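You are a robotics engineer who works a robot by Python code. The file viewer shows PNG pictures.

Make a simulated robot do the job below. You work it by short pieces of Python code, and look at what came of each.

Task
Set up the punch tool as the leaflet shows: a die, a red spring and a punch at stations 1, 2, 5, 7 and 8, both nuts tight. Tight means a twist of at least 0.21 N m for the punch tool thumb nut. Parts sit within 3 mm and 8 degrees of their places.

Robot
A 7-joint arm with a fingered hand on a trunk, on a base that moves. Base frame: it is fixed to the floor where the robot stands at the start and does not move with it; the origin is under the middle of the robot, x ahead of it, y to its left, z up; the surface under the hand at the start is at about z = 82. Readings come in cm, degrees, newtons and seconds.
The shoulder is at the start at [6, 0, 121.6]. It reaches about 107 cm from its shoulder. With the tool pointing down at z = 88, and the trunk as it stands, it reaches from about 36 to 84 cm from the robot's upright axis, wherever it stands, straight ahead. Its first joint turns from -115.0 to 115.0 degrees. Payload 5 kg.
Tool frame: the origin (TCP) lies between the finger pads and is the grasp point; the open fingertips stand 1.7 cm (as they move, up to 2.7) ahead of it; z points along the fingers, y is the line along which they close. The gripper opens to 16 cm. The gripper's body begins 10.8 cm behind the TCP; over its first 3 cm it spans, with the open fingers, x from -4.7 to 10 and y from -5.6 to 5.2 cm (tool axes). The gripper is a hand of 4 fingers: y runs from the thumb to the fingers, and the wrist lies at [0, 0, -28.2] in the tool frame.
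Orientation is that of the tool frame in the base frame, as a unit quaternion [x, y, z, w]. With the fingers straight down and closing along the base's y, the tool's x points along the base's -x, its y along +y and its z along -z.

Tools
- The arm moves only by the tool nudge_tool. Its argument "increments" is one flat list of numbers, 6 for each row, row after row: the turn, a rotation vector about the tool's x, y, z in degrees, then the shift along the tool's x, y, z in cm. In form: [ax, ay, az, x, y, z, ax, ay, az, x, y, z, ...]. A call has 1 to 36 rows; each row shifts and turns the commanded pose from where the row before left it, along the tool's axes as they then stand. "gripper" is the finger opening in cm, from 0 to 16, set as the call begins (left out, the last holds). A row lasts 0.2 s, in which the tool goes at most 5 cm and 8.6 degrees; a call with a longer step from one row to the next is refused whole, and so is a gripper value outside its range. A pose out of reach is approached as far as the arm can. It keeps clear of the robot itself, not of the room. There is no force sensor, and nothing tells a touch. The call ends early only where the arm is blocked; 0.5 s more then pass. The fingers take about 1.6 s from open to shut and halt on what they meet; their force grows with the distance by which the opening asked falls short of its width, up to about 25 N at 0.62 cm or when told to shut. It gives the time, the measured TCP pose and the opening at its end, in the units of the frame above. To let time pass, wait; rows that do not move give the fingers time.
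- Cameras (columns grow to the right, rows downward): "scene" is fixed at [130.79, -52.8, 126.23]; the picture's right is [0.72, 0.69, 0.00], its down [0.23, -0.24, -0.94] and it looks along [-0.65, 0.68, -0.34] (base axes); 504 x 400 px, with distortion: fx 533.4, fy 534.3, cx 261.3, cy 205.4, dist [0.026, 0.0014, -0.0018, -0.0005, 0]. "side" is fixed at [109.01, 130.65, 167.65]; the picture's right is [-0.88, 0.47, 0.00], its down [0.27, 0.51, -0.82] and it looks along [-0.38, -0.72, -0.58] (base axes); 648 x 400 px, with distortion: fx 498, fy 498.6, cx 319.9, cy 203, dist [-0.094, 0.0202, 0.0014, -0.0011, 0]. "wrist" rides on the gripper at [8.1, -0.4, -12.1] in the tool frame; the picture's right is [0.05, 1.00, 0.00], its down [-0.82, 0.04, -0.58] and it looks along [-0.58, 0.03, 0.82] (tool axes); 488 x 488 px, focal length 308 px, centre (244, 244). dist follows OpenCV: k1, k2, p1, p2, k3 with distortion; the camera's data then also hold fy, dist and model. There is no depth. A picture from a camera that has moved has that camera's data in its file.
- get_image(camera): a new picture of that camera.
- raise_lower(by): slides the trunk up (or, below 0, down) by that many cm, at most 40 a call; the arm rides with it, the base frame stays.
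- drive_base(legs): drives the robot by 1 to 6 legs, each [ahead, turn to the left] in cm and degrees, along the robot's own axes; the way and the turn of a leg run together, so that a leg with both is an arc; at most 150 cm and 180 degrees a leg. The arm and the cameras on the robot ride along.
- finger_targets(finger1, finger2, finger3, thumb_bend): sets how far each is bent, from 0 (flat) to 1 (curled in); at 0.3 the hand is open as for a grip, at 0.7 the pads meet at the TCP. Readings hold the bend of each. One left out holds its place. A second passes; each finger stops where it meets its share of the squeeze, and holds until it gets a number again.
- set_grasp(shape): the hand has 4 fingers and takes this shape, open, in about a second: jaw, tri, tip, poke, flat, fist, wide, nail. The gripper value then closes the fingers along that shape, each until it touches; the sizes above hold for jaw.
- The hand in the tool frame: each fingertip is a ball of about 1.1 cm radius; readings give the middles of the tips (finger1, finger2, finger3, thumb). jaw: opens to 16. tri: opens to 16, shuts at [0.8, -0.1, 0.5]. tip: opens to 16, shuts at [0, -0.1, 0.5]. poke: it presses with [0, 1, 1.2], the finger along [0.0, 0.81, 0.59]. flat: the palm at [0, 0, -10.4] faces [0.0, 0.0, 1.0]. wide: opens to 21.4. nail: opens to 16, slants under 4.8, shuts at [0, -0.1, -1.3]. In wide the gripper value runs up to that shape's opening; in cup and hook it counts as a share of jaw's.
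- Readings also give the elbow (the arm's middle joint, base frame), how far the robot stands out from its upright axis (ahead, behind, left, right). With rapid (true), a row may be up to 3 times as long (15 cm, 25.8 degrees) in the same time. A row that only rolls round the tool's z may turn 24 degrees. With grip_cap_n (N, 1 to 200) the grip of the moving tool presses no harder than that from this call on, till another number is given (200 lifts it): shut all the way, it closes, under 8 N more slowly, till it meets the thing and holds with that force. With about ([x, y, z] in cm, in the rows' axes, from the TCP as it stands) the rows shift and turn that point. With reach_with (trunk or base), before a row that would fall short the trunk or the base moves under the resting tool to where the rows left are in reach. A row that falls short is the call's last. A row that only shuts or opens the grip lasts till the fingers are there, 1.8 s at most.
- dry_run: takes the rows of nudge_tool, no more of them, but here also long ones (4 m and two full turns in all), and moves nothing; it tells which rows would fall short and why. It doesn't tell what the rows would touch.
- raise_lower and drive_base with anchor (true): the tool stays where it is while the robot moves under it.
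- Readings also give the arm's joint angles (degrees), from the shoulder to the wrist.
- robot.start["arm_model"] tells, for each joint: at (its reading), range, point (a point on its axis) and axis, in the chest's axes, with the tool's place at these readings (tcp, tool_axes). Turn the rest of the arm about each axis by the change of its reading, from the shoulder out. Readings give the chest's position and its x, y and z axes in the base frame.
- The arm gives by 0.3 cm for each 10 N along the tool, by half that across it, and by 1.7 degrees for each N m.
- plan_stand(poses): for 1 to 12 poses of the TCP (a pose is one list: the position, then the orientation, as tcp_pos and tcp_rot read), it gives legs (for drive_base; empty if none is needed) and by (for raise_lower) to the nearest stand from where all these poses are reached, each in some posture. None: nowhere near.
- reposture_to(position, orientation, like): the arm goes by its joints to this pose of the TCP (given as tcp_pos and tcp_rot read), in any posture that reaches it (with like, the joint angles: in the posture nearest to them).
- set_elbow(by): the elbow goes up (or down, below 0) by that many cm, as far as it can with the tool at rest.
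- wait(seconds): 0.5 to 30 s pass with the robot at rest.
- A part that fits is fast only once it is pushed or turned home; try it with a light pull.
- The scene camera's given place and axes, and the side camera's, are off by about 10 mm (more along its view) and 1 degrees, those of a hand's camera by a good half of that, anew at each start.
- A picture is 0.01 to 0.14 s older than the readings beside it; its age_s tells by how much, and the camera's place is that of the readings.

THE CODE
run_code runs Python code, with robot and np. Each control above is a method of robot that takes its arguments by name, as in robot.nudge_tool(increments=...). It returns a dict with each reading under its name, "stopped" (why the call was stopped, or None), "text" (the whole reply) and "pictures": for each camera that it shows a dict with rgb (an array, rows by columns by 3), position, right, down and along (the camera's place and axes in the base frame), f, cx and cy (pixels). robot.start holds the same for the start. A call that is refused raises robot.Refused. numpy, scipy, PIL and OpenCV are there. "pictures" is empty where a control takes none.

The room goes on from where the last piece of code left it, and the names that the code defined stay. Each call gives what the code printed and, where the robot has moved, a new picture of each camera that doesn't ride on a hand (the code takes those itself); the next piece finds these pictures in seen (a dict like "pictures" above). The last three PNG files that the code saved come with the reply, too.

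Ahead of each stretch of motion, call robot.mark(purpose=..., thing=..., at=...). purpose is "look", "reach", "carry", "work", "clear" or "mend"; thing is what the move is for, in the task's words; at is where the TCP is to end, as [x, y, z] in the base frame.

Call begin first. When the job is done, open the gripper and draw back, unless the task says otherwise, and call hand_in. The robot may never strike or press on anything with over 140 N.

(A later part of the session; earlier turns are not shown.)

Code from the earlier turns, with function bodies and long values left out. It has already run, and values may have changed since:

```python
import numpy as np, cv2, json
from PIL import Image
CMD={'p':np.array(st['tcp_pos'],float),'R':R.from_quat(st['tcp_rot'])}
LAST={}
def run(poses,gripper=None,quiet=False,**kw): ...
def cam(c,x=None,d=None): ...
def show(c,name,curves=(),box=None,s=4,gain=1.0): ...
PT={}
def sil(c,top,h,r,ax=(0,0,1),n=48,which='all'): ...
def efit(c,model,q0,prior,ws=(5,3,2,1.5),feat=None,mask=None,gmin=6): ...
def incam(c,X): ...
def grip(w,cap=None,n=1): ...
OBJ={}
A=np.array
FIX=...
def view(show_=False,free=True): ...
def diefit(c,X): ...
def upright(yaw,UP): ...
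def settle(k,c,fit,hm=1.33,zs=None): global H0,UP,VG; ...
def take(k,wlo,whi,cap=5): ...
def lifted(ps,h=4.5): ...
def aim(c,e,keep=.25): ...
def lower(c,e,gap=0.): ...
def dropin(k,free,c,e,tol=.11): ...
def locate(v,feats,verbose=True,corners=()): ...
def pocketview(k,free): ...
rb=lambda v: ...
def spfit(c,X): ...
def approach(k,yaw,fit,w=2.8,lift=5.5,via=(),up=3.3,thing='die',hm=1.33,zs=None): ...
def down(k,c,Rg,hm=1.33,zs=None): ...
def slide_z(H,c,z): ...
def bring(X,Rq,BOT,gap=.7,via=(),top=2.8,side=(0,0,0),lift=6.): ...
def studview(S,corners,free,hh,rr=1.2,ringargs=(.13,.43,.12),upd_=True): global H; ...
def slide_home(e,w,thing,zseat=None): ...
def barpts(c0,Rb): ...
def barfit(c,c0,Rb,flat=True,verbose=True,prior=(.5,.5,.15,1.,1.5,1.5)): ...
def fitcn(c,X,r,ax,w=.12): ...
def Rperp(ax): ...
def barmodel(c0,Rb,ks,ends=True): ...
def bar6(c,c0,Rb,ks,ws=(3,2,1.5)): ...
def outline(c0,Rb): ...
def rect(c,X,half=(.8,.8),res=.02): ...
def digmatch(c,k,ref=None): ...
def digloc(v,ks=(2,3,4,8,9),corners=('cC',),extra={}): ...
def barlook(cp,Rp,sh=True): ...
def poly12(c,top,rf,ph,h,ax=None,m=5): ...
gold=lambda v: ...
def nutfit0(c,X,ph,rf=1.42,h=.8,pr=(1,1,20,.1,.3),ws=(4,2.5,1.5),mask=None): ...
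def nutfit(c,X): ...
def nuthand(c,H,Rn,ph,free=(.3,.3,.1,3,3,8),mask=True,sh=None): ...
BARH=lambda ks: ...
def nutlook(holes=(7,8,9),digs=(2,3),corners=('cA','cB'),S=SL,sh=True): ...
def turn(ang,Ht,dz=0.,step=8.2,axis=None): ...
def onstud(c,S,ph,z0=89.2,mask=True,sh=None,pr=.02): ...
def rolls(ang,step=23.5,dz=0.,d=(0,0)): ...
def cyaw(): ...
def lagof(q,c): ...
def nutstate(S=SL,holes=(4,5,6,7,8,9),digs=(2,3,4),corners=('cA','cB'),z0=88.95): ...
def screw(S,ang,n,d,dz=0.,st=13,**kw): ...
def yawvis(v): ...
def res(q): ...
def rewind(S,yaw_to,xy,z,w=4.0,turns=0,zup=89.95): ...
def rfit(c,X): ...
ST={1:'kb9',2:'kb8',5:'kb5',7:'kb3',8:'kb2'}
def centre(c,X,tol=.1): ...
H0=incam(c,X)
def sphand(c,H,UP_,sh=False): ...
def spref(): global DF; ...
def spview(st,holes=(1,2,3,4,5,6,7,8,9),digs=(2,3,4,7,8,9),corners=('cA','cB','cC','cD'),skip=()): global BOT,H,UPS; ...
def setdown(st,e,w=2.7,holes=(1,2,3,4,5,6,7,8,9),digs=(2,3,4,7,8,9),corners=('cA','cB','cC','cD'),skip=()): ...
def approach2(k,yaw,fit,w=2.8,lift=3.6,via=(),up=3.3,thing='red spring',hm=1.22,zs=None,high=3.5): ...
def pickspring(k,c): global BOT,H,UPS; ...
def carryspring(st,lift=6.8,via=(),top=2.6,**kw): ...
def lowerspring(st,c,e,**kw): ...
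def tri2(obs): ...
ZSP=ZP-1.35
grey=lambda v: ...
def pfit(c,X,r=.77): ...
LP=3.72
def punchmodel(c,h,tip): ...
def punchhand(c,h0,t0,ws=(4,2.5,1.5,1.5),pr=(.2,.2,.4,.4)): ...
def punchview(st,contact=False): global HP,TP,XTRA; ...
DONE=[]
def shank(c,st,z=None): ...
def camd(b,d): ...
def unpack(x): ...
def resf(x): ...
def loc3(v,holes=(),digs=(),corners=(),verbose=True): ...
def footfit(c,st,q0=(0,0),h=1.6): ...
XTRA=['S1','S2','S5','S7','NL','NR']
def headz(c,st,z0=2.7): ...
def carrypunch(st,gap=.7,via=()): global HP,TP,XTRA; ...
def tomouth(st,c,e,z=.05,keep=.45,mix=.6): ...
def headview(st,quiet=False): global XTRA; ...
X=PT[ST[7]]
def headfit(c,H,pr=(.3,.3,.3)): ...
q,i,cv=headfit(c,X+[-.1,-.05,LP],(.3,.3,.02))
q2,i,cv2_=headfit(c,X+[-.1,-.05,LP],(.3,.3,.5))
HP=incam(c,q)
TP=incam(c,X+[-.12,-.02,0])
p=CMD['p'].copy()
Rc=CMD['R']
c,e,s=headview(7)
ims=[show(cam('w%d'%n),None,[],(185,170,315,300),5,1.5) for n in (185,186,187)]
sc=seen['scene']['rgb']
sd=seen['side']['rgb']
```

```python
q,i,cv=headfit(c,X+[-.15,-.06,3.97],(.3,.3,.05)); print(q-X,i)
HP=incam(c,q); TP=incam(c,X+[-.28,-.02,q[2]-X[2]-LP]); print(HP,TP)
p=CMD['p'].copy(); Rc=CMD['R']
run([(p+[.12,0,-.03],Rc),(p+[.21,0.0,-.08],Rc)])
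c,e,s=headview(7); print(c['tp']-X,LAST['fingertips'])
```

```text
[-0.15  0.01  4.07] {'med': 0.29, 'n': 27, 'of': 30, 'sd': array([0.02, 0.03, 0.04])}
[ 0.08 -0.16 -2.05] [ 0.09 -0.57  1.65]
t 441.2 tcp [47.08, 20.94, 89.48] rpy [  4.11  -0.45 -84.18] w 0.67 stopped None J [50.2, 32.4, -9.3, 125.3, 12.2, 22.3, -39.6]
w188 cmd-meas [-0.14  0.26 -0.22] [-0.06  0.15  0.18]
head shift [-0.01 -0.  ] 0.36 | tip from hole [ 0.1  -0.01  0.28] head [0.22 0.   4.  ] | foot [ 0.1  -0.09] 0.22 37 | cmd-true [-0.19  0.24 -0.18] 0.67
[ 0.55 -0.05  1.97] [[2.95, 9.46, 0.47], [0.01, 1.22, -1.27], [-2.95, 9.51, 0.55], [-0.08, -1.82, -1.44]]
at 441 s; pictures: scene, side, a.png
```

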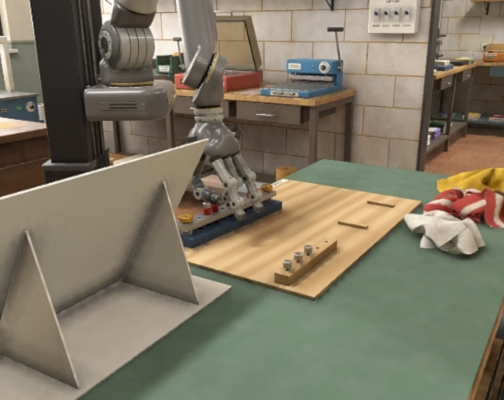

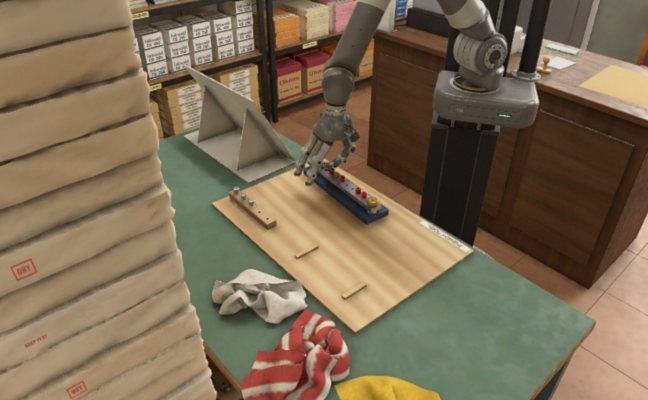

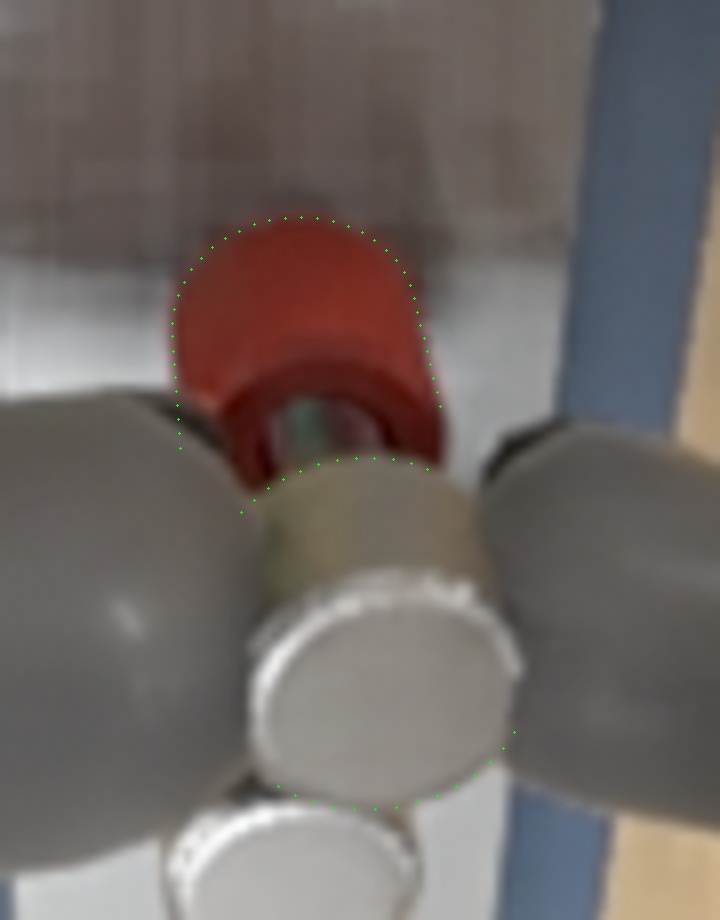

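```python
p=CMD['p'].copy(); Rc=CMD['R']
run([(p+[-.04,.02,-.13],Rc)])
c,e,s=headview(7); print(c['tp']-X,LAST['fingertips'])
```

```text
t 441.8 tcp [46.96, 20.94, 89.37] rpy [  4.2   -0.38 -84.18] w 0.67 stopped None J [50.4, 32.7, -9.1, 125.3, 12.4, 22.0, -39.6]
w189 cmd-meas [-0.22  0.25 -0.08] [-0.    0.12  0.22]
head shift [-0.01  0.02] 0.19 | tip from hole [ 0.1  -0.03  0.09] head [ 0.25 -0.    3.81] | foot [ 0.09 -0.09] 0.25 36 | cmd-true [-0.23  0.28 -0.11] 0.67
[ 0.54 -0.06  1.78] [[2.95, 9.46, 0.47], [0.01, 1.22, -1.27], [-2.95, 9.51, 0.55], [-0.08, -1.82, -1.44]]
at 442 s; pictures: scene, side, a.png
```

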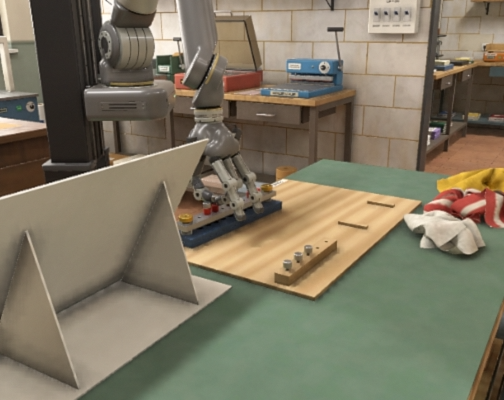

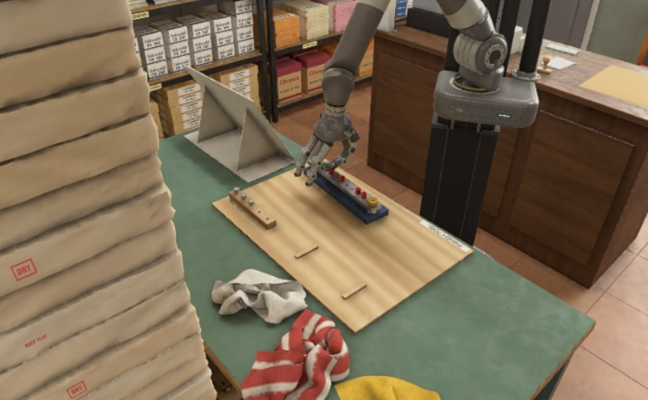

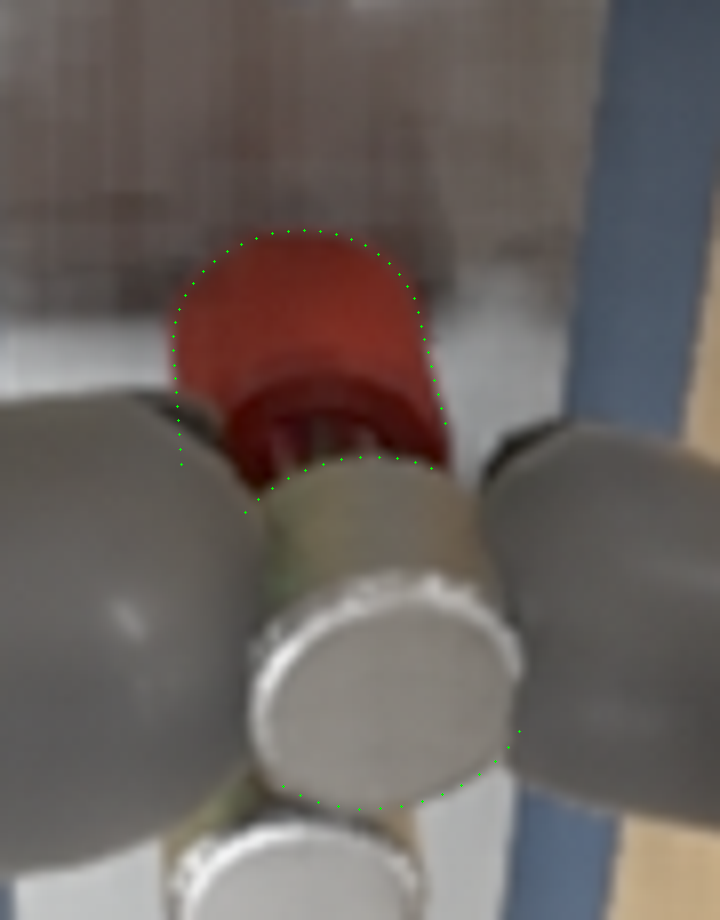

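```python
p=CMD['p'].copy(); Rc=CMD['R']
run([(p+[-.05,.02,-.06],Rc),(p+[-.05,.02,-.26],Rc)])
c,e,s=headview(7); print(c['tp']-X,LAST['fingertips'])
```

```text
t 443.2 tcp [46.82, 21.12, 88.87] rpy [  4.2   -0.38 -84.18] w 0.76 stopped None J [50.4, 32.8, -8.9, 125.6, 12.7, 21.3, -39.6]
w190 cmd-meas [-0.18  0.17 -0.04] [0.06 0.16 0.25]
head shift [-0.02  0.01] 0.4 | tip from hole [-0.07  0.09 -0.17] head [0.07 0.1  3.55] | foot [ 0.04 -0.06] 0.13 33 | cmd-true [-0.1   0.18 -0.11] 0.76
[0.37 0.05 1.52] [[2.95, 9.46, 0.47], [0.01, 1.22, -1.27], [-2.95, 9.51, 0.55], [0.02, -1.81, -1.49]]
at 443 s; pictures: scene, side, a.png
```

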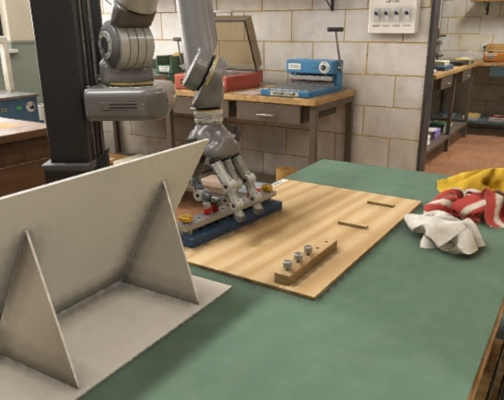

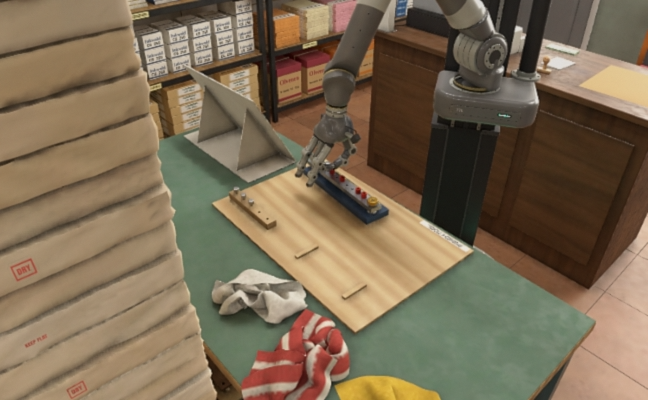

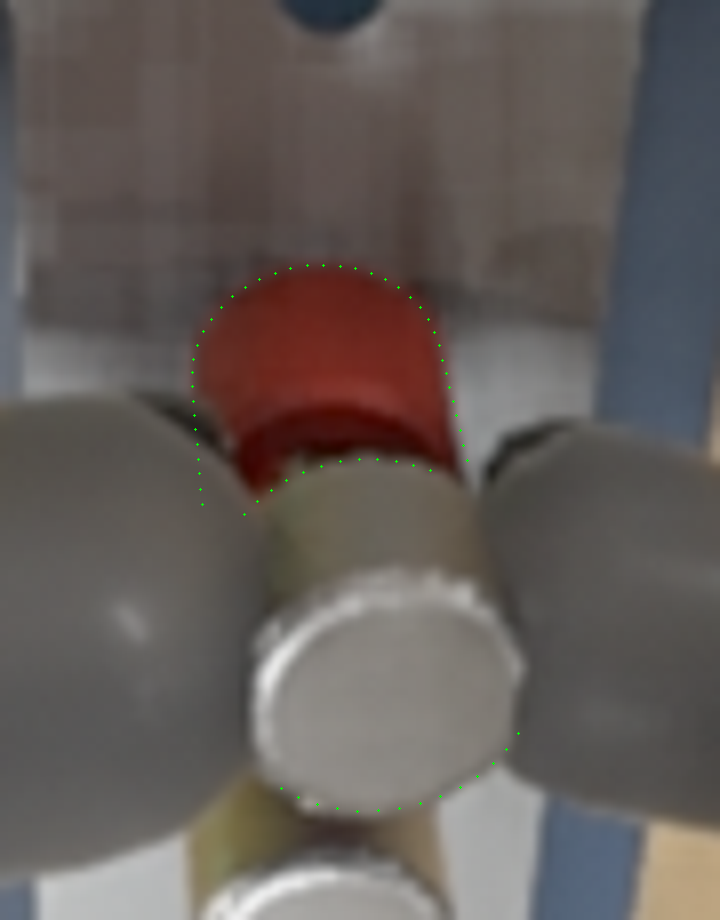

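```python
def letgo(st):
    global XTRA
    X=PT[ST[st]]
    robot.mark(purpose='clear',thing='punch',at=[float(X[0]+.2),float(X[1]),93.0])
    r=grip(2.8,n=2)
    XTRA=['S%d'%s for s in (1,2,5,7,8) if s not in DONE and s!=st]+['NL','NR']
    v=view(); c=loc3(v,(1,4,6,7),(2,3,4,7,8,9),('cA','cB','cC','cD'),verbose=False)
    def mm(q):
        a=sil(c,X+[q[0],0,q[1]-.1],1.0,.775,A([0,0,1.]),n=48); ka=np.r_[np.arange(3,21),np.arange(28,44)]; return tuple(x[ka] for x in a)
    q,i=efit(c,mm,[0,2.72],[.2,.5],ws=(4,3,2,1.5),gmin=3)
    s,j,cv=footfit(c,st); print('head x, top',q,i,'foot',s,j['med'])
    show(c,'a.png',[mm(q)[0],cv],(195,160,305,285),8,1.4); return c
c=letgo(7)
```

```text
t 444.9 tcp [46.83, 21.12, 88.92] rpy [  4.2   -0.38 -84.18] w 2.85 stopped None J [50.5, 33.0, -8.8, 125.6, 12.7, 21.2, -39.6]
w191 cmd-meas [-0.03  0.21 -0.05] [-0.    0.1   0.22]
head x, top [0.1  2.71] {'med': 0.85, 'n': 32, 'of': 34, 'sd': array([0.01, 0.02])} foot [ 0.06 -0.06] 0.13
at 445 s; pictures: scene, side, a.png
```

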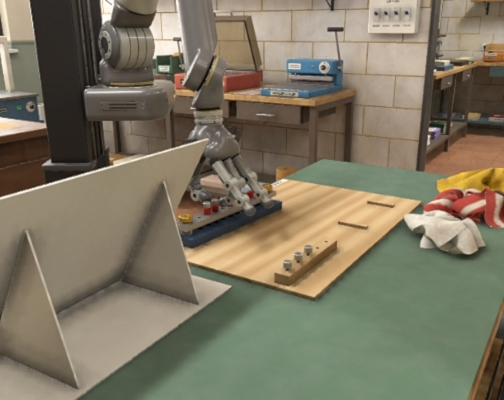

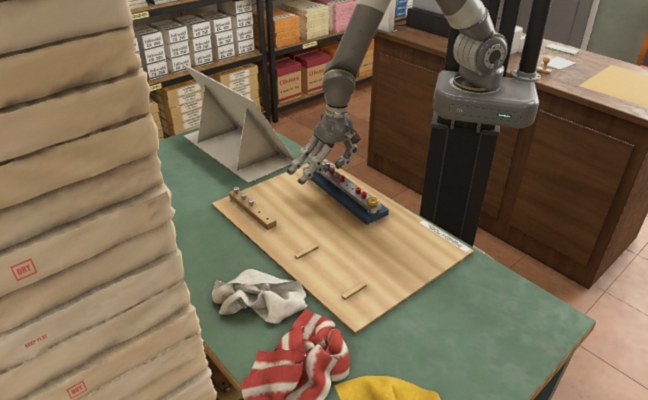

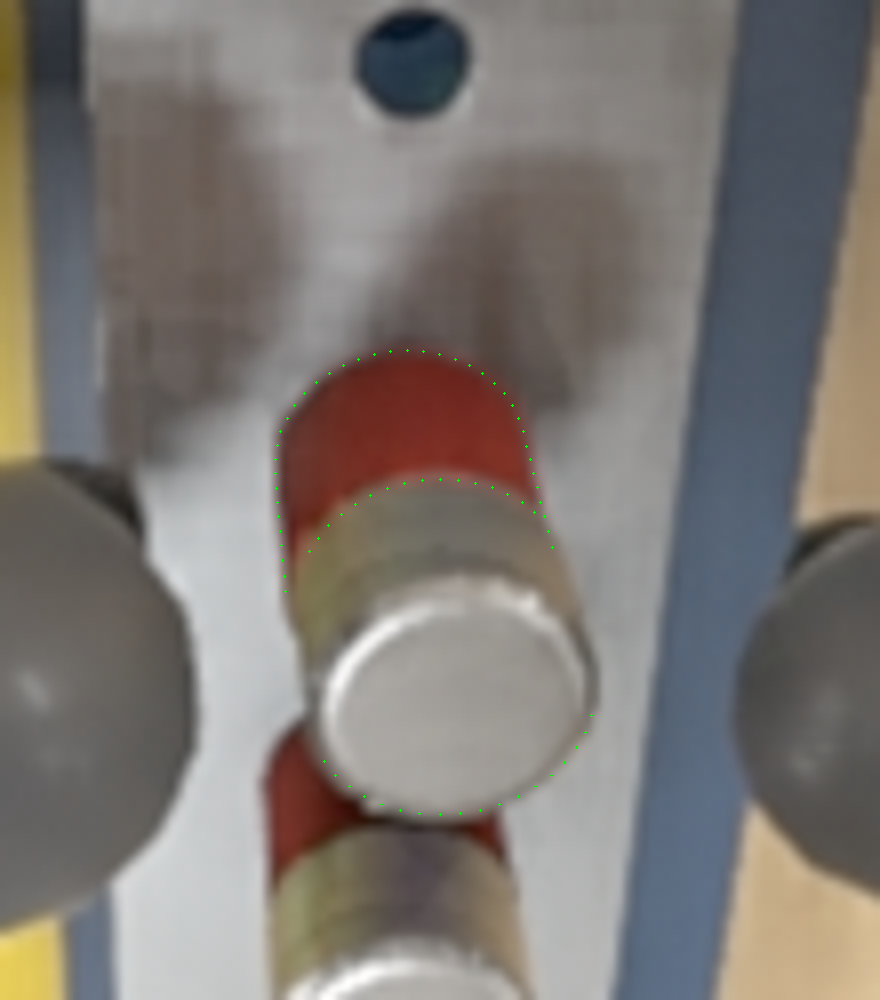

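```python
def done(st):
    DONE.append(st); FIX['S%d'%st]=(PT[ST[st]][:2],PT[ST[st]][:2],.78,90.3)
done(7)
OBJ['p3']=OBJ['p3']+[0,.05,0]
v,c=approach2('p3',-79,pfit,lift=4.0,high=2.5,thing='punch',hm=1.22,zs=ZSP,up=3.0); print(OBJ['p3'])
im=settle('p3',c,pfit,hm=1.18,zs=ZSP); Image.fromarray(im).save('a.png')
```

```text
[(0.6, 'S7'), (1.3, 'S7'), (2.3, 'S7'), (2.7, 'S7'), (5.4, 'S7'), (4.1, 'p4'), (4.7, 'p4'), (5.4, 'p4'), (4.4, 'p4'), (3.3, 'rack')]
t 447.5 tcp [72.89, 21.25, 88.2] rpy [  2.35  -0.14 -79.29] w 2.85 stopped None J [46.5, 61.2, -13.1, 67.2, -0.4, 59.6, -42.6]
w192 cmd-meas [-0.11  0.3  -0.05] [ 0.11 -0.09  0.3 ]
head [72.8  21.42  0.78] 0.14 40
[72.8  21.42 86.68]
want [73.1  21.47 85.22] clear (0.5, 'rack')
t 448.8 tcp [72.78, 21.37, 85.24] rpy [  2.44  -0.07 -79.29] w 2.85 stopped None J [46.8, 64.1, -12.6, 66.3, 0.6, 57.1, -41.8]
w193 cmd-meas [-0.02  0.38 -0.03] [ 0.14 -0.15  0.34]
head [72.79 21.41  0.78] 0.18 40
tcp [73.05 21.43 85.21] in tool [ 0.03 -0.2  -1.48]
at 449 s; pictures: scene, side, b.png, a.png
```

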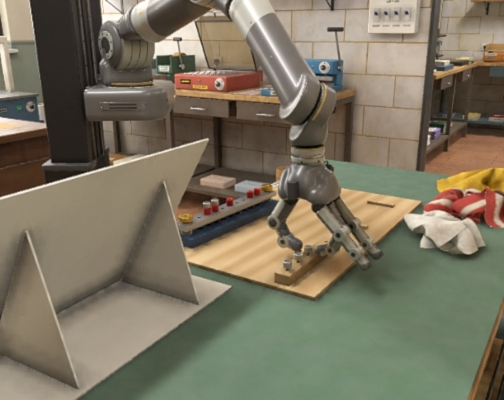

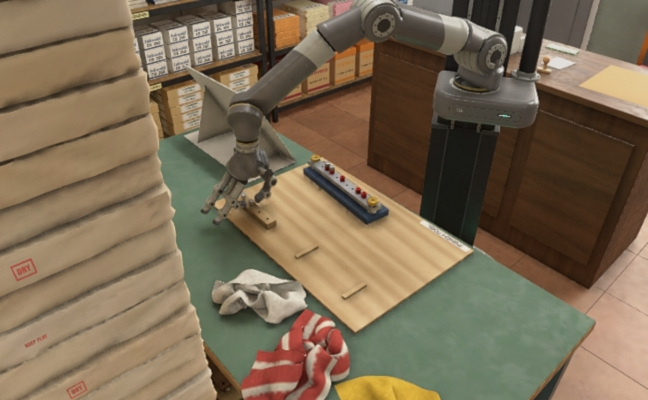

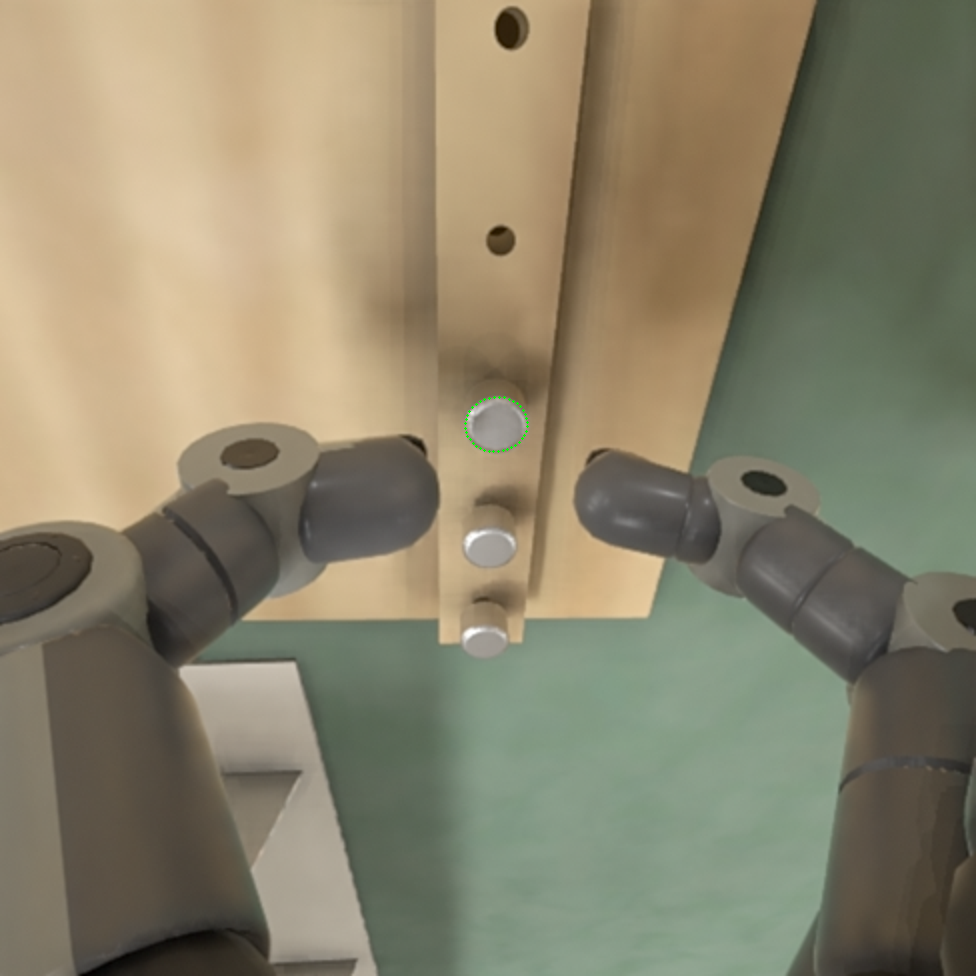

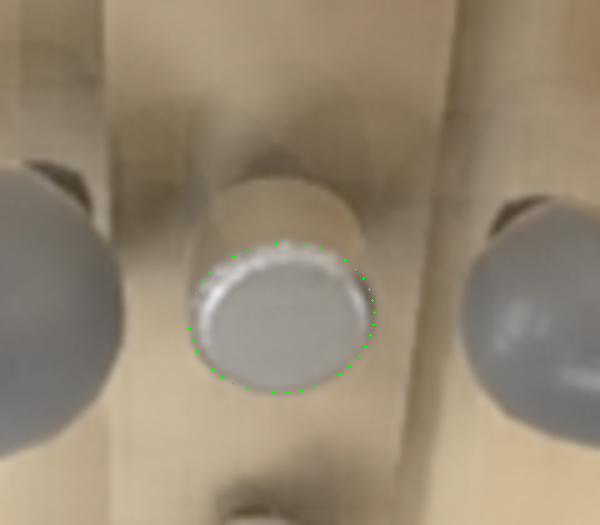

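```python
LEAN=A([.02,-.21,3.714])
take('p3',.85,1.45,cap=6)
HP=A([H0[0]-.1,-.2,H0[2]+.02]); TP=HP+LEAN
c,e=carrypunch(5)
```

```text
t 450.1 tcp [72.78, 21.37, 85.23] rpy [  2.44  -0.07 -79.29] w 1.32 stopped None J [46.8, 64.1, -12.6, 66.3, 0.6, 57.1, -41.8]
[[3.09, 11.77, -0.8], [-0.03, 1.55, -1.28], [-2.98, 12.05, -1.14], [-0.04, -2.01, -1.5]] [0.07, 0.73, 0.06, 0.57]
[(0.7, 'rack'), (1.4, 'rack'), (2.2, 'rack'), (3.1, 'rack'), (6.2, 'p4'), (5.9, 'p4'), (5.8, 'p4'), (7.0, 'rack'), (5.1, 'S7'), (4.5, 'S7'), (4.8, 'S5'), (4.1, 'S5'), (3.1, 'S5')]
t 453.1 tcp [46.1, 26.3, 91.95] rpy [  3.    -0.08 -83.92] w 1.13 stopped None J [39.9, 28.1, -13.0, 127.6, 10.3, 26.2, -33.0]
w194 cmd-meas [-0.12 -0.09 -0.02] [-0.11 -0.07 -0.08]
loc {'kb6': [0.0, -0.0], 'kb7': [0.1, -0.1], 'NR': [-0.1, -0.1], 'g2': [-0.3, 0.3], 'g3': [0.1, 0.1], 'g9': [-0.2, 0.1], 'cC': [-0.4, -0.0], 'cD': [0.1, 0.1]} [ 0.01 -0.04 -0.05]
punch top [ 0.   -0.12 -1.46] tip [ 0.02 -0.36  2.25] lean [0.48 0.03] 0.16 59
tip from bar hole [-0.06  0.25  2.16] from spring [0.02 0.18 0.56] cmd-true [-0.12 -0.06  0.03]
at 453 s; pictures: scene, side, a.png
```

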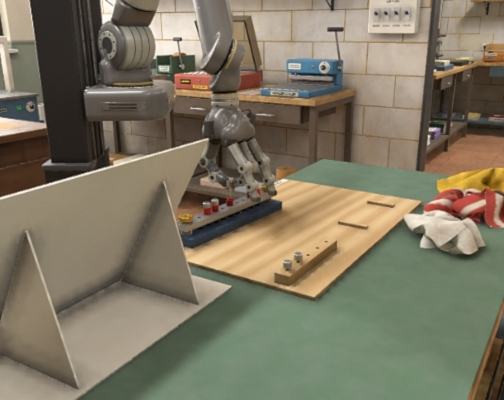

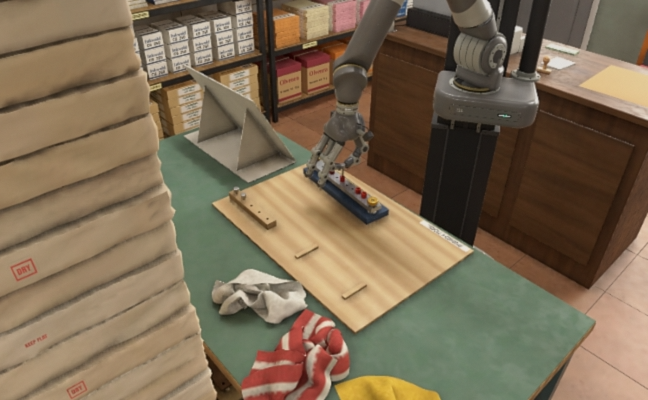

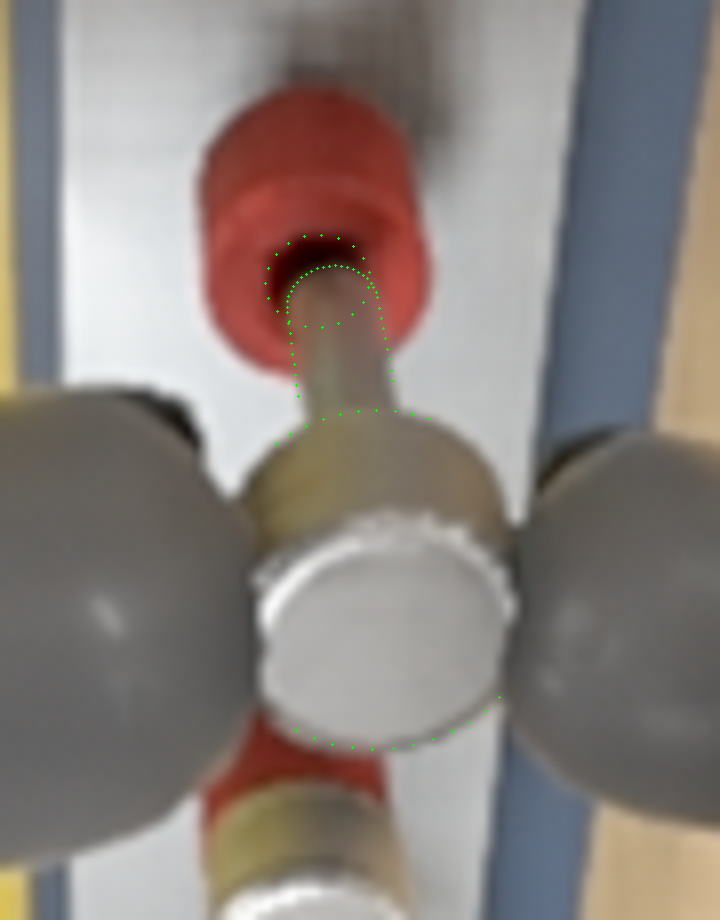

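```python
c,e=tomouth(5,c,e,keep=.3,mix=.8)
```

```text
move [-0.06 -0.06 -0.59]
t 454.1 tcp [45.88, 26.1, 91.35] rpy [  3.8   -0.28 -83.92] w 1.13 stopped None J [40.8, 28.6, -12.1, 128.3, 11.6, 24.0, -33.4]
w195 cmd-meas [-0.07  0.    0.07] [-0.09  0.12 -0.18]
loc {'kb4': [2.5, -1.8], 'kb6': [-0.1, 0.1], 'kb7': [0.0, -0.0], 'NR': [-0.3, 0.1], 'g3': [0.0, 0.1], 'g9': [-0.4, 0.2], 'cC': [-0.4, 0.1], 'cD': [-0.0, 0.4]} [-0.03 -0.02  0.04]
punch top [ 0.01 -0.17 -1.46] tip [ 0.03 -0.34  2.26] lean [-1.13 -0.13] 0.35 60
tip from bar hole [-0.15  0.12  1.56] from spring [-0.07  0.05 -0.04] cmd-true [-0.05  0.03  0.03]
at 454 s; pictures: scene, side, a.png
```

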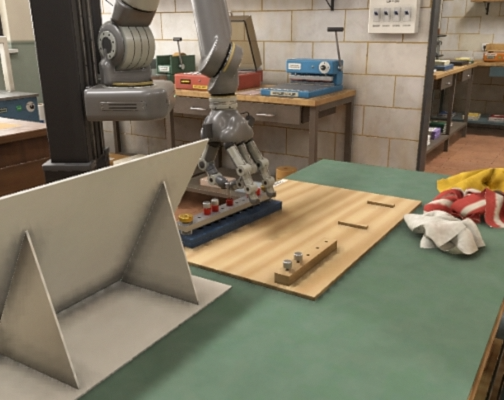

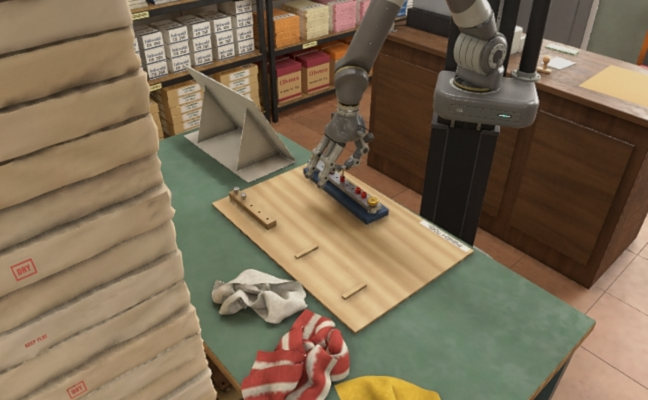

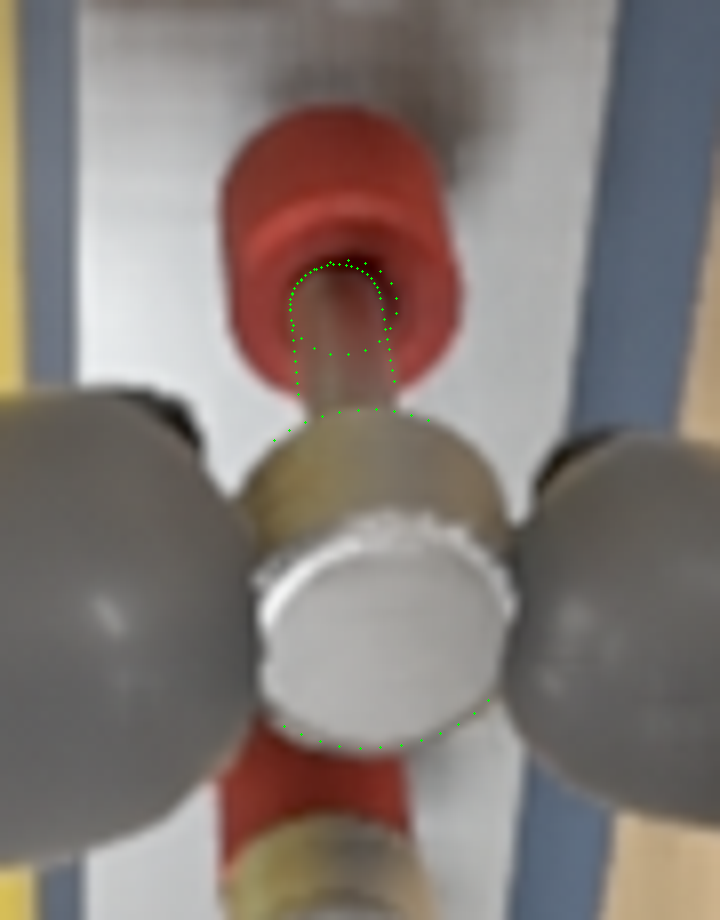

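```python
X=PT[ST[5]]
p=CMD['p'].copy(); Rc=CMD['R']
run([(p+[.02,-.02,-.2],Rc),(p+[.04,-.04,-.55],Rc),(p+[.05,-.06,-.95],Rc),(p+[.06,-.07,-1.25],Rc),(p+[.07,-.07,-1.42],Rc)])
c,e,s=headview(5)
```

```text
t 455.4 tcp [46.14, 26.03, 89.72] rpy [  3.8   -0.28 -83.92] w 1.13 stopped None J [42.2, 30.8, -10.8, 127.8, 13.0, 22.0, -33.9]
w196 cmd-meas [-0.12  0.03  0.06] [-0.03  0.15 -0.1 ]
head shift [ 0.04 -0.01] 0.37 | tip from hole [ 0.06 -0.03  0.08] head [-0.03 -0.01  3.8 ] | foot [ 0.02 -0.02] 0.06 40 | cmd-true [-0.18  0.11  0.08] 1.13
at 456 s; pictures: scene, side, a.png
```

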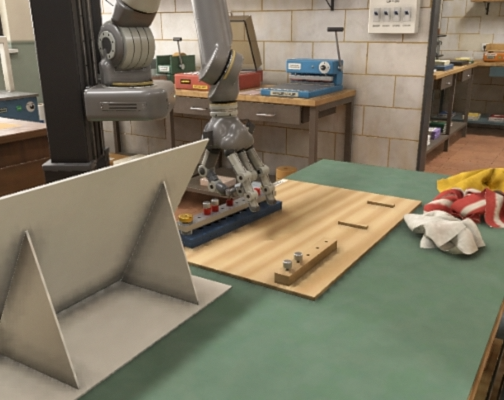

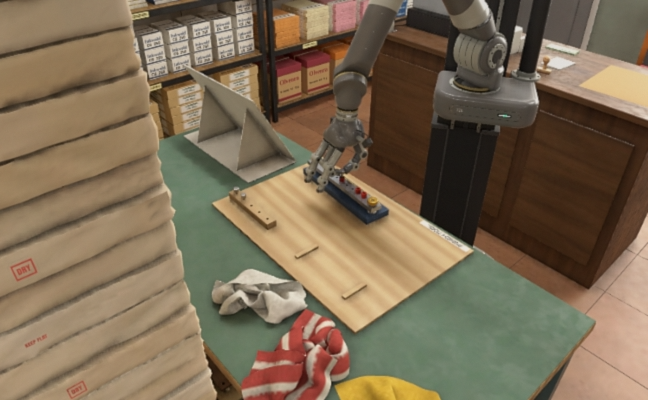

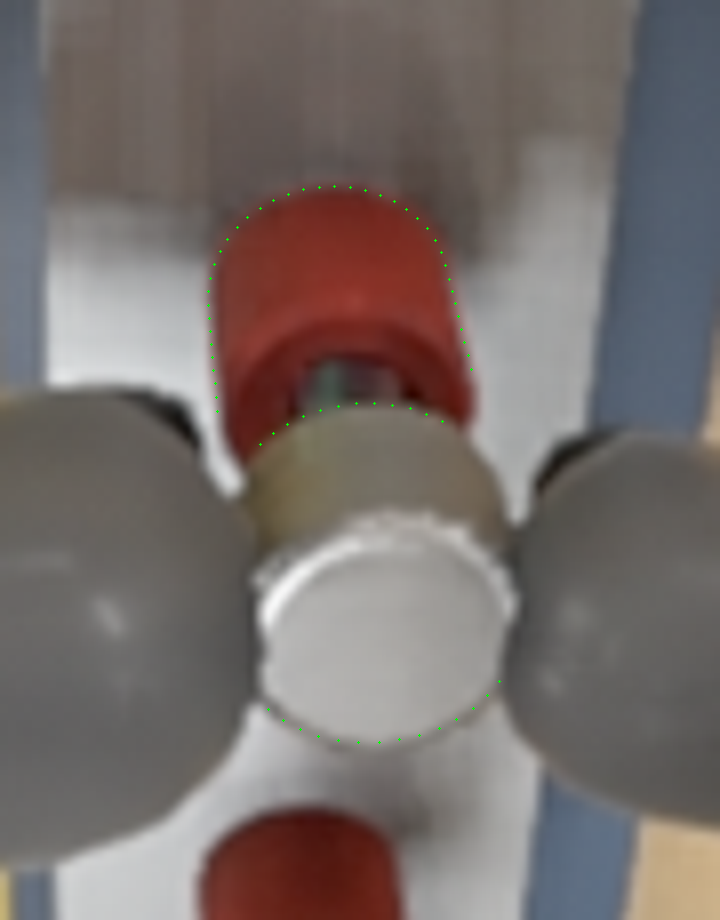

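```python
p=CMD['p'].copy(); Rc=CMD['R']
run([(p+[-.01,0,-.14],Rc),(p+[-.01,0,-.32],Rc)])
c,e,s=headview(5)
```

```text
t 456.2 tcp [46.08, 25.93, 89.49] rpy [  3.8   -0.28 -83.92] w 1.13 stopped None J [42.5, 31.1, -10.5, 127.8, 13.3, 21.5, -34.0]
w197 cmd-meas [-0.08  0.28 -0.03] [-0.04  0.24 -0.06]
head shift [ 0.04 -0.02] 0.31 | tip from hole [ 0.01 -0.12 -0.18] head [-0.1  -0.09  3.54] | foot [ 0.02 -0.04] 0.12 40 | cmd-true [-0.14  0.2   0.03] 1.13
at 456 s; pictures: scene, side, a.png
```

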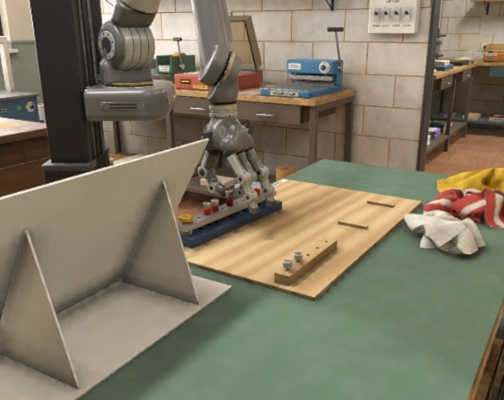

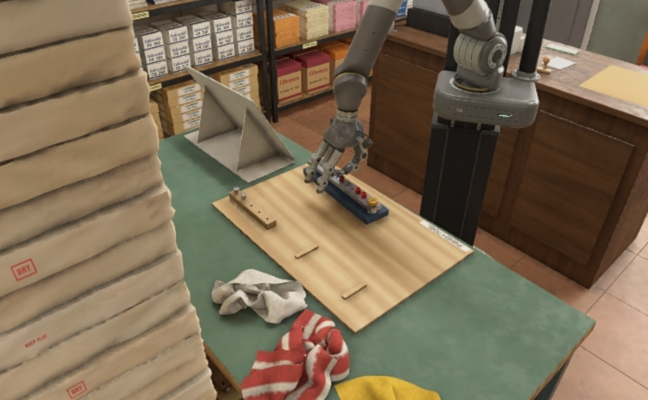

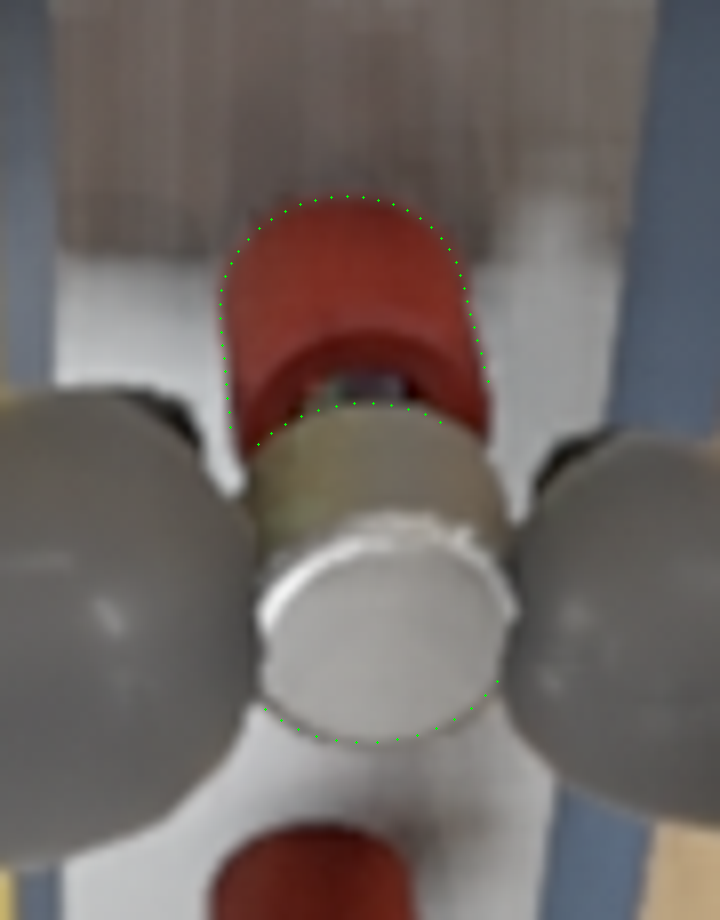

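```python
p=CMD['p'].copy(); Rc=CMD['R']
run([(p+[.03,.04,-.2],Rc),(p+[.04,.06,-.42],Rc)])
c,e,s=headview(5)
if e[2]<-.45 and LAST['gripper_width']<1.18: c=letgo(5)
```

```text
t 456.9 tcp [46.1, 26.03, 89.16] rpy [  3.8   -0.28 -83.92] w 1.13 stopped None J [42.6, 31.8, -10.2, 127.7, 13.6, 21.0, -33.9]
w198 cmd-meas [-0.18  0.18 -0.01] [-0.13  0.12 -0.16]
head shift [ 0. -0.] 0.65 | tip from hole [ 0.04  0.02 -0.6 ] head [-0.03  0.01  3.12] | foot [ 0.03 -0.04] 0.09 40 | cmd-true [-0.13  0.12  0.03] 1.13
t 458.5 tcp [46.1, 26.06, 89.19] rpy [  3.8   -0.28 -83.92] w 2.77 stopped None J [42.6, 31.7, -10.2, 127.7, 13.7, 20.9, -33.9]
w199 cmd-meas [-0.18  0.15 -0.05] [-0.13  0.17 -0.17]
head x, top [0.   2.68] {'med': 0.54, 'n': 30, 'of': 34, 'sd': array([0.01, 0.01])} foot [ 0.03 -0.05] 0.11
at 459 s; pictures: scene, side, a.png
```

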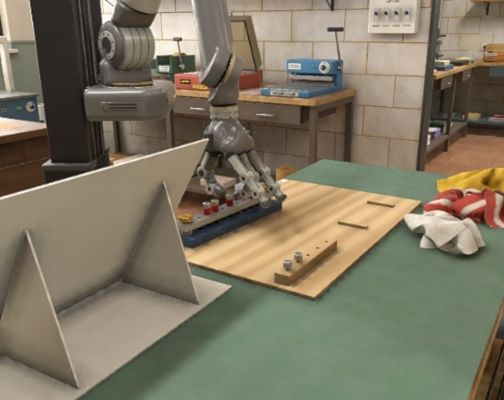

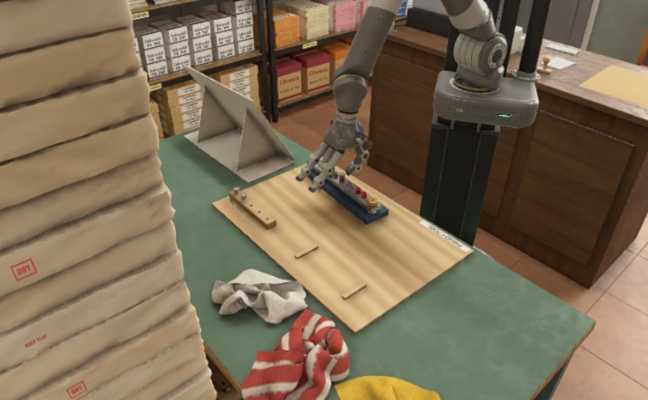

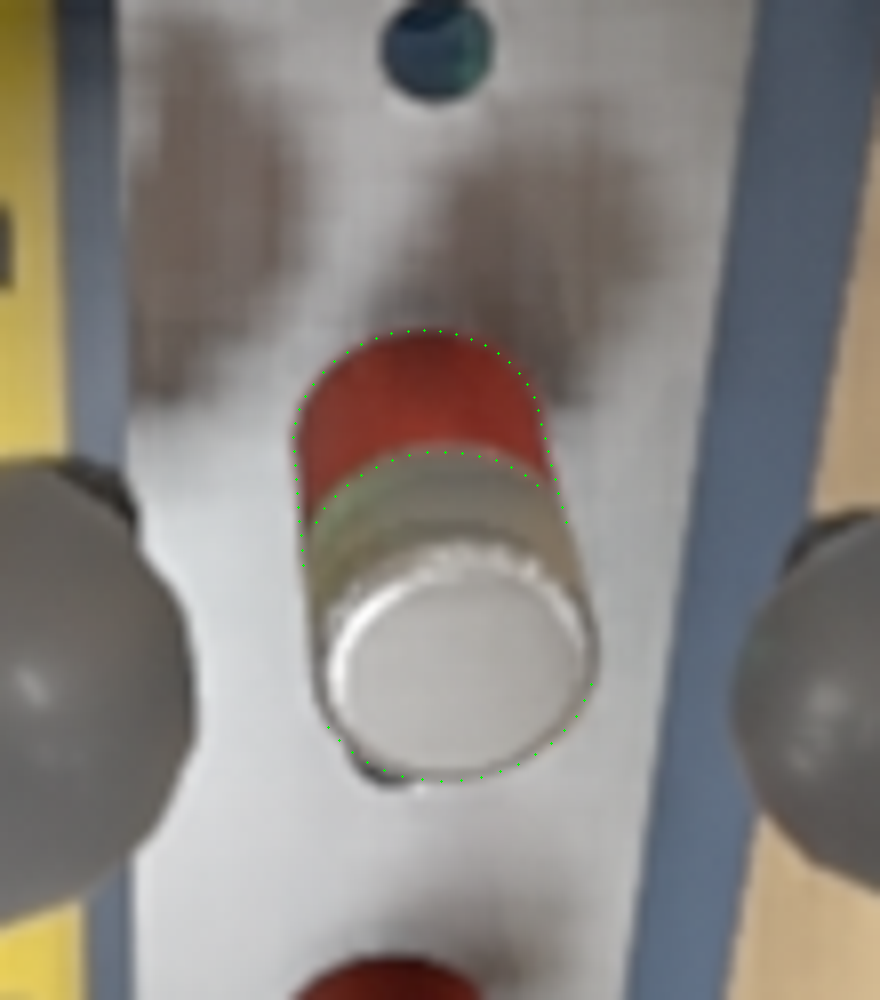

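```python
done(5)
OBJ['p4']=OBJ['p4']+[.03,.05,0]
v,c=approach2('p4',-79,pfit,lift=4.0,high=2.5,thing='punch',hm=1.22,zs=ZSP,up=3.0); print(OBJ['p4'])
im=settle('p4',c,pfit,hm=1.18,zs=ZSP); Image.fromarray(im).save('a.png')
```

```text
[(0.6, 'S5'), (1.5, 'S5'), (2.6, 'S5'), (3.1, 'S7'), (4.3, 'S7'), (5.8, 'rack'), (5.3, 'rack'), (5.8, 'p5'), (5.6, 'p5'), (4.3, 'p5'), (3.3, 'rack')]
t 461.5 tcp [73.63, 17.27, 88.04] rpy [  2.7    0.16 -79.45] w 2.81 stopped None J [50.7, 62.9, -12.1, 63.5, -1.6, 61.4, -45.6]
w200 cmd-meas [-0.01  0.52  0.05] [-0.19  0.18  0.32]
head [73.73 17.49  0.77] 0.23 40
[73.73 17.49 86.68]
want [74.03 17.55 85.22] clear (0.4, 'rack')
t 462.7 tcp [73.84, 17.34, 85.19] rpy [  2.63   0.24 -79.36] w 2.81 stopped None J [50.9, 66.2, -11.7, 61.5, -1.0, 59.9, -45.0]
w201 cmd-meas [ 0.03  0.46 -0.12] [-0.13  0.14  0.46]
head [73.58 17.59  0.78] 0.14 40
t 463.2 tcp [73.72, 17.58, 85.22] rpy [  2.7    0.16 -79.36] w 2.81 stopped None J [50.7, 66.0, -11.7, 61.9, -0.9, 59.6, -44.8]
w202 cmd-meas [-0.17  0.38 -0.06] [-0.2   0.22  0.47]
head [73.6  17.5   0.78] 0.29 40
tcp [73.97 17.66 85.24] in tool [-0.09 -0.33 -1.46]
at 463 s; pictures: scene, side, b.png, a.png
```

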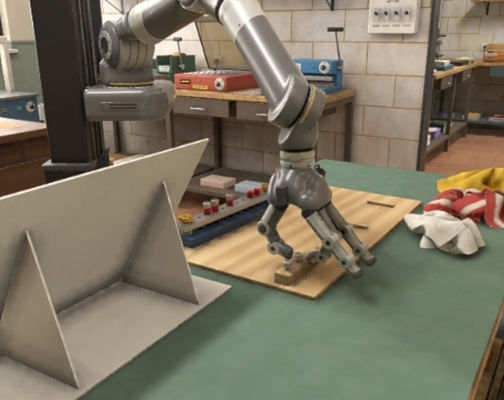

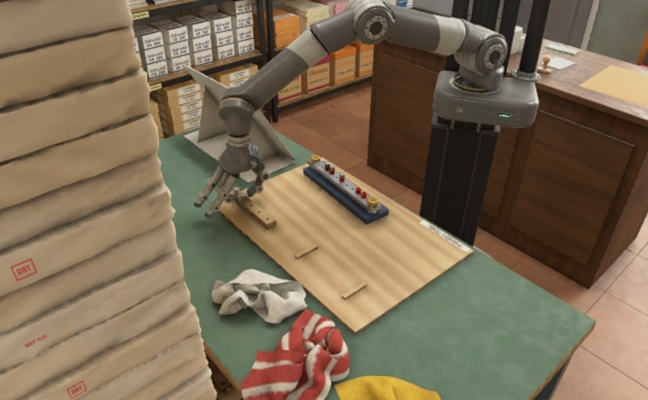

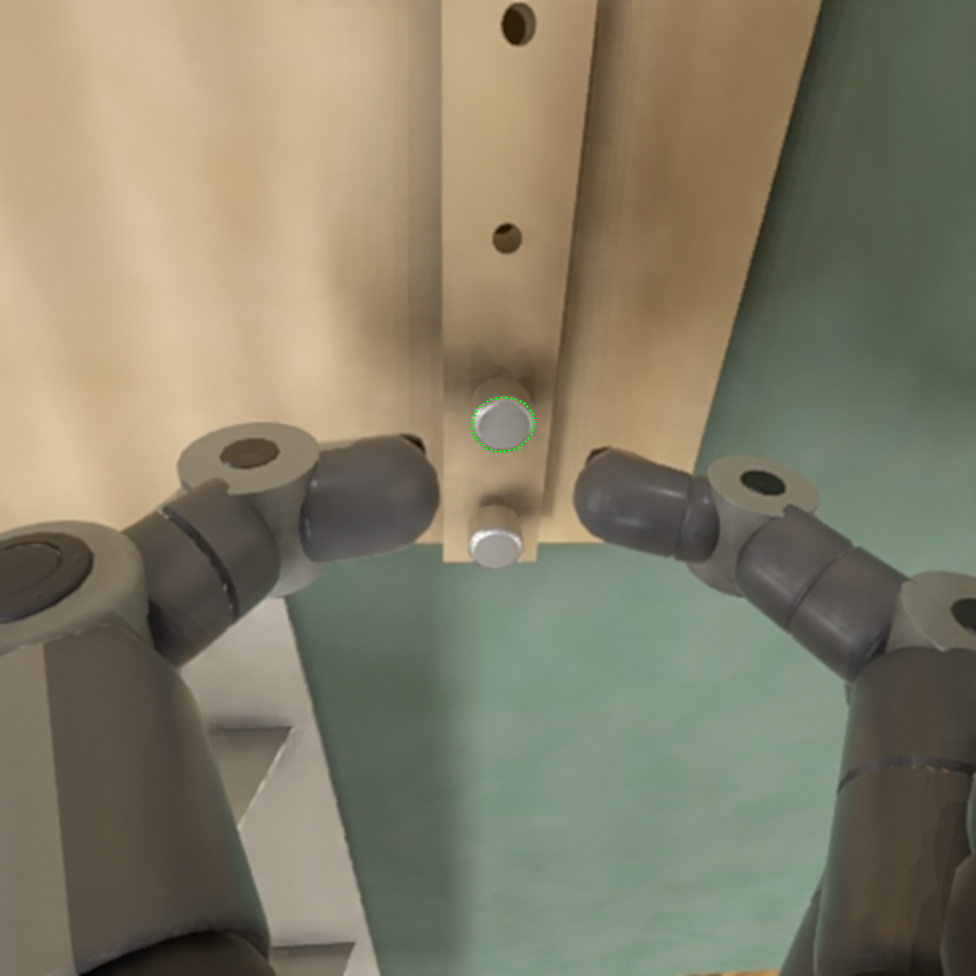

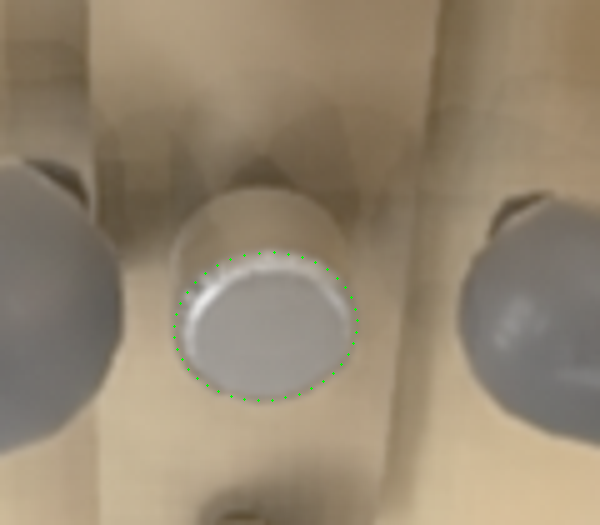

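```python
take('p4',.85,1.45,cap=6)
HP=A([H0[0]-.06,-.19,H0[2]+.02]); TP=HP+LEAN
c,e=carrypunch(2)
```

```text
t 464.7 tcp [73.72, 17.56, 85.2] rpy [  2.63   0.24 -79.36] w 1.07 stopped None J [50.7, 66.1, -11.7, 61.8, -0.9, 59.6, -44.8]
[[3.04, 11.13, -0.43], [-0.01, 1.5, -1.19], [-3.0, 11.15, -0.36], [0.0, -1.92, -1.42]] [0.13, 0.73, 0.12, 0.57]
[(0.7, 'rack'), (1.4, 'rack'), (2.2, 'rack'), (3.1, 'rack'), (6.5, 'p5'), (6.8, 'rack'), (6.4, 'rack'), (6.7, 'rack'), (6.3, 'S5'), (4.6, 'S5'), (4.9, 'S5'), (4.9, 'S2'), (4.2, 'S2'), (3.1, 'S2')]
t 468.3 tcp [45.12, 33.7, 91.91] rpy [  3.15  -0.25 -83.85] w 1.03 stopped None J [29.5, 27.3, -12.8, 129.3, 9.3, 25.0, -21.1]
w203 cmd-meas [-0.03 -0.    0.01] [-0.16  0.03 -0.18]
loc {'S1': [0.0, -0.1], 'NL': [0.1, -0.1], 'NR': [-0.0, -0.2], 'g2': [-0.2, 0.2], 'g3': [0.2, 0.1], 'g7': [-0.3, -0.0], 'g8': [0.0, 0.1], 'g9': [-0.3, 0.2], 'cB': [0.1, 0.5], 'cC': [-0.3, 0.0], 'cD': [1.2, -2.1]} [-0.03 -0.01 -0.02]
punch top [-0.1  -0.2  -1.44] tip [-0.08 -0.47  2.27] lean [ 0.8  -0.04] 0.14 59
tip from bar hole [-0.27  0.14  2.15] from spring [-0.22  0.08  0.55] cmd-true [-0.01  0.01  0.03]
at 468 s; pictures: scene, side, a.png
```

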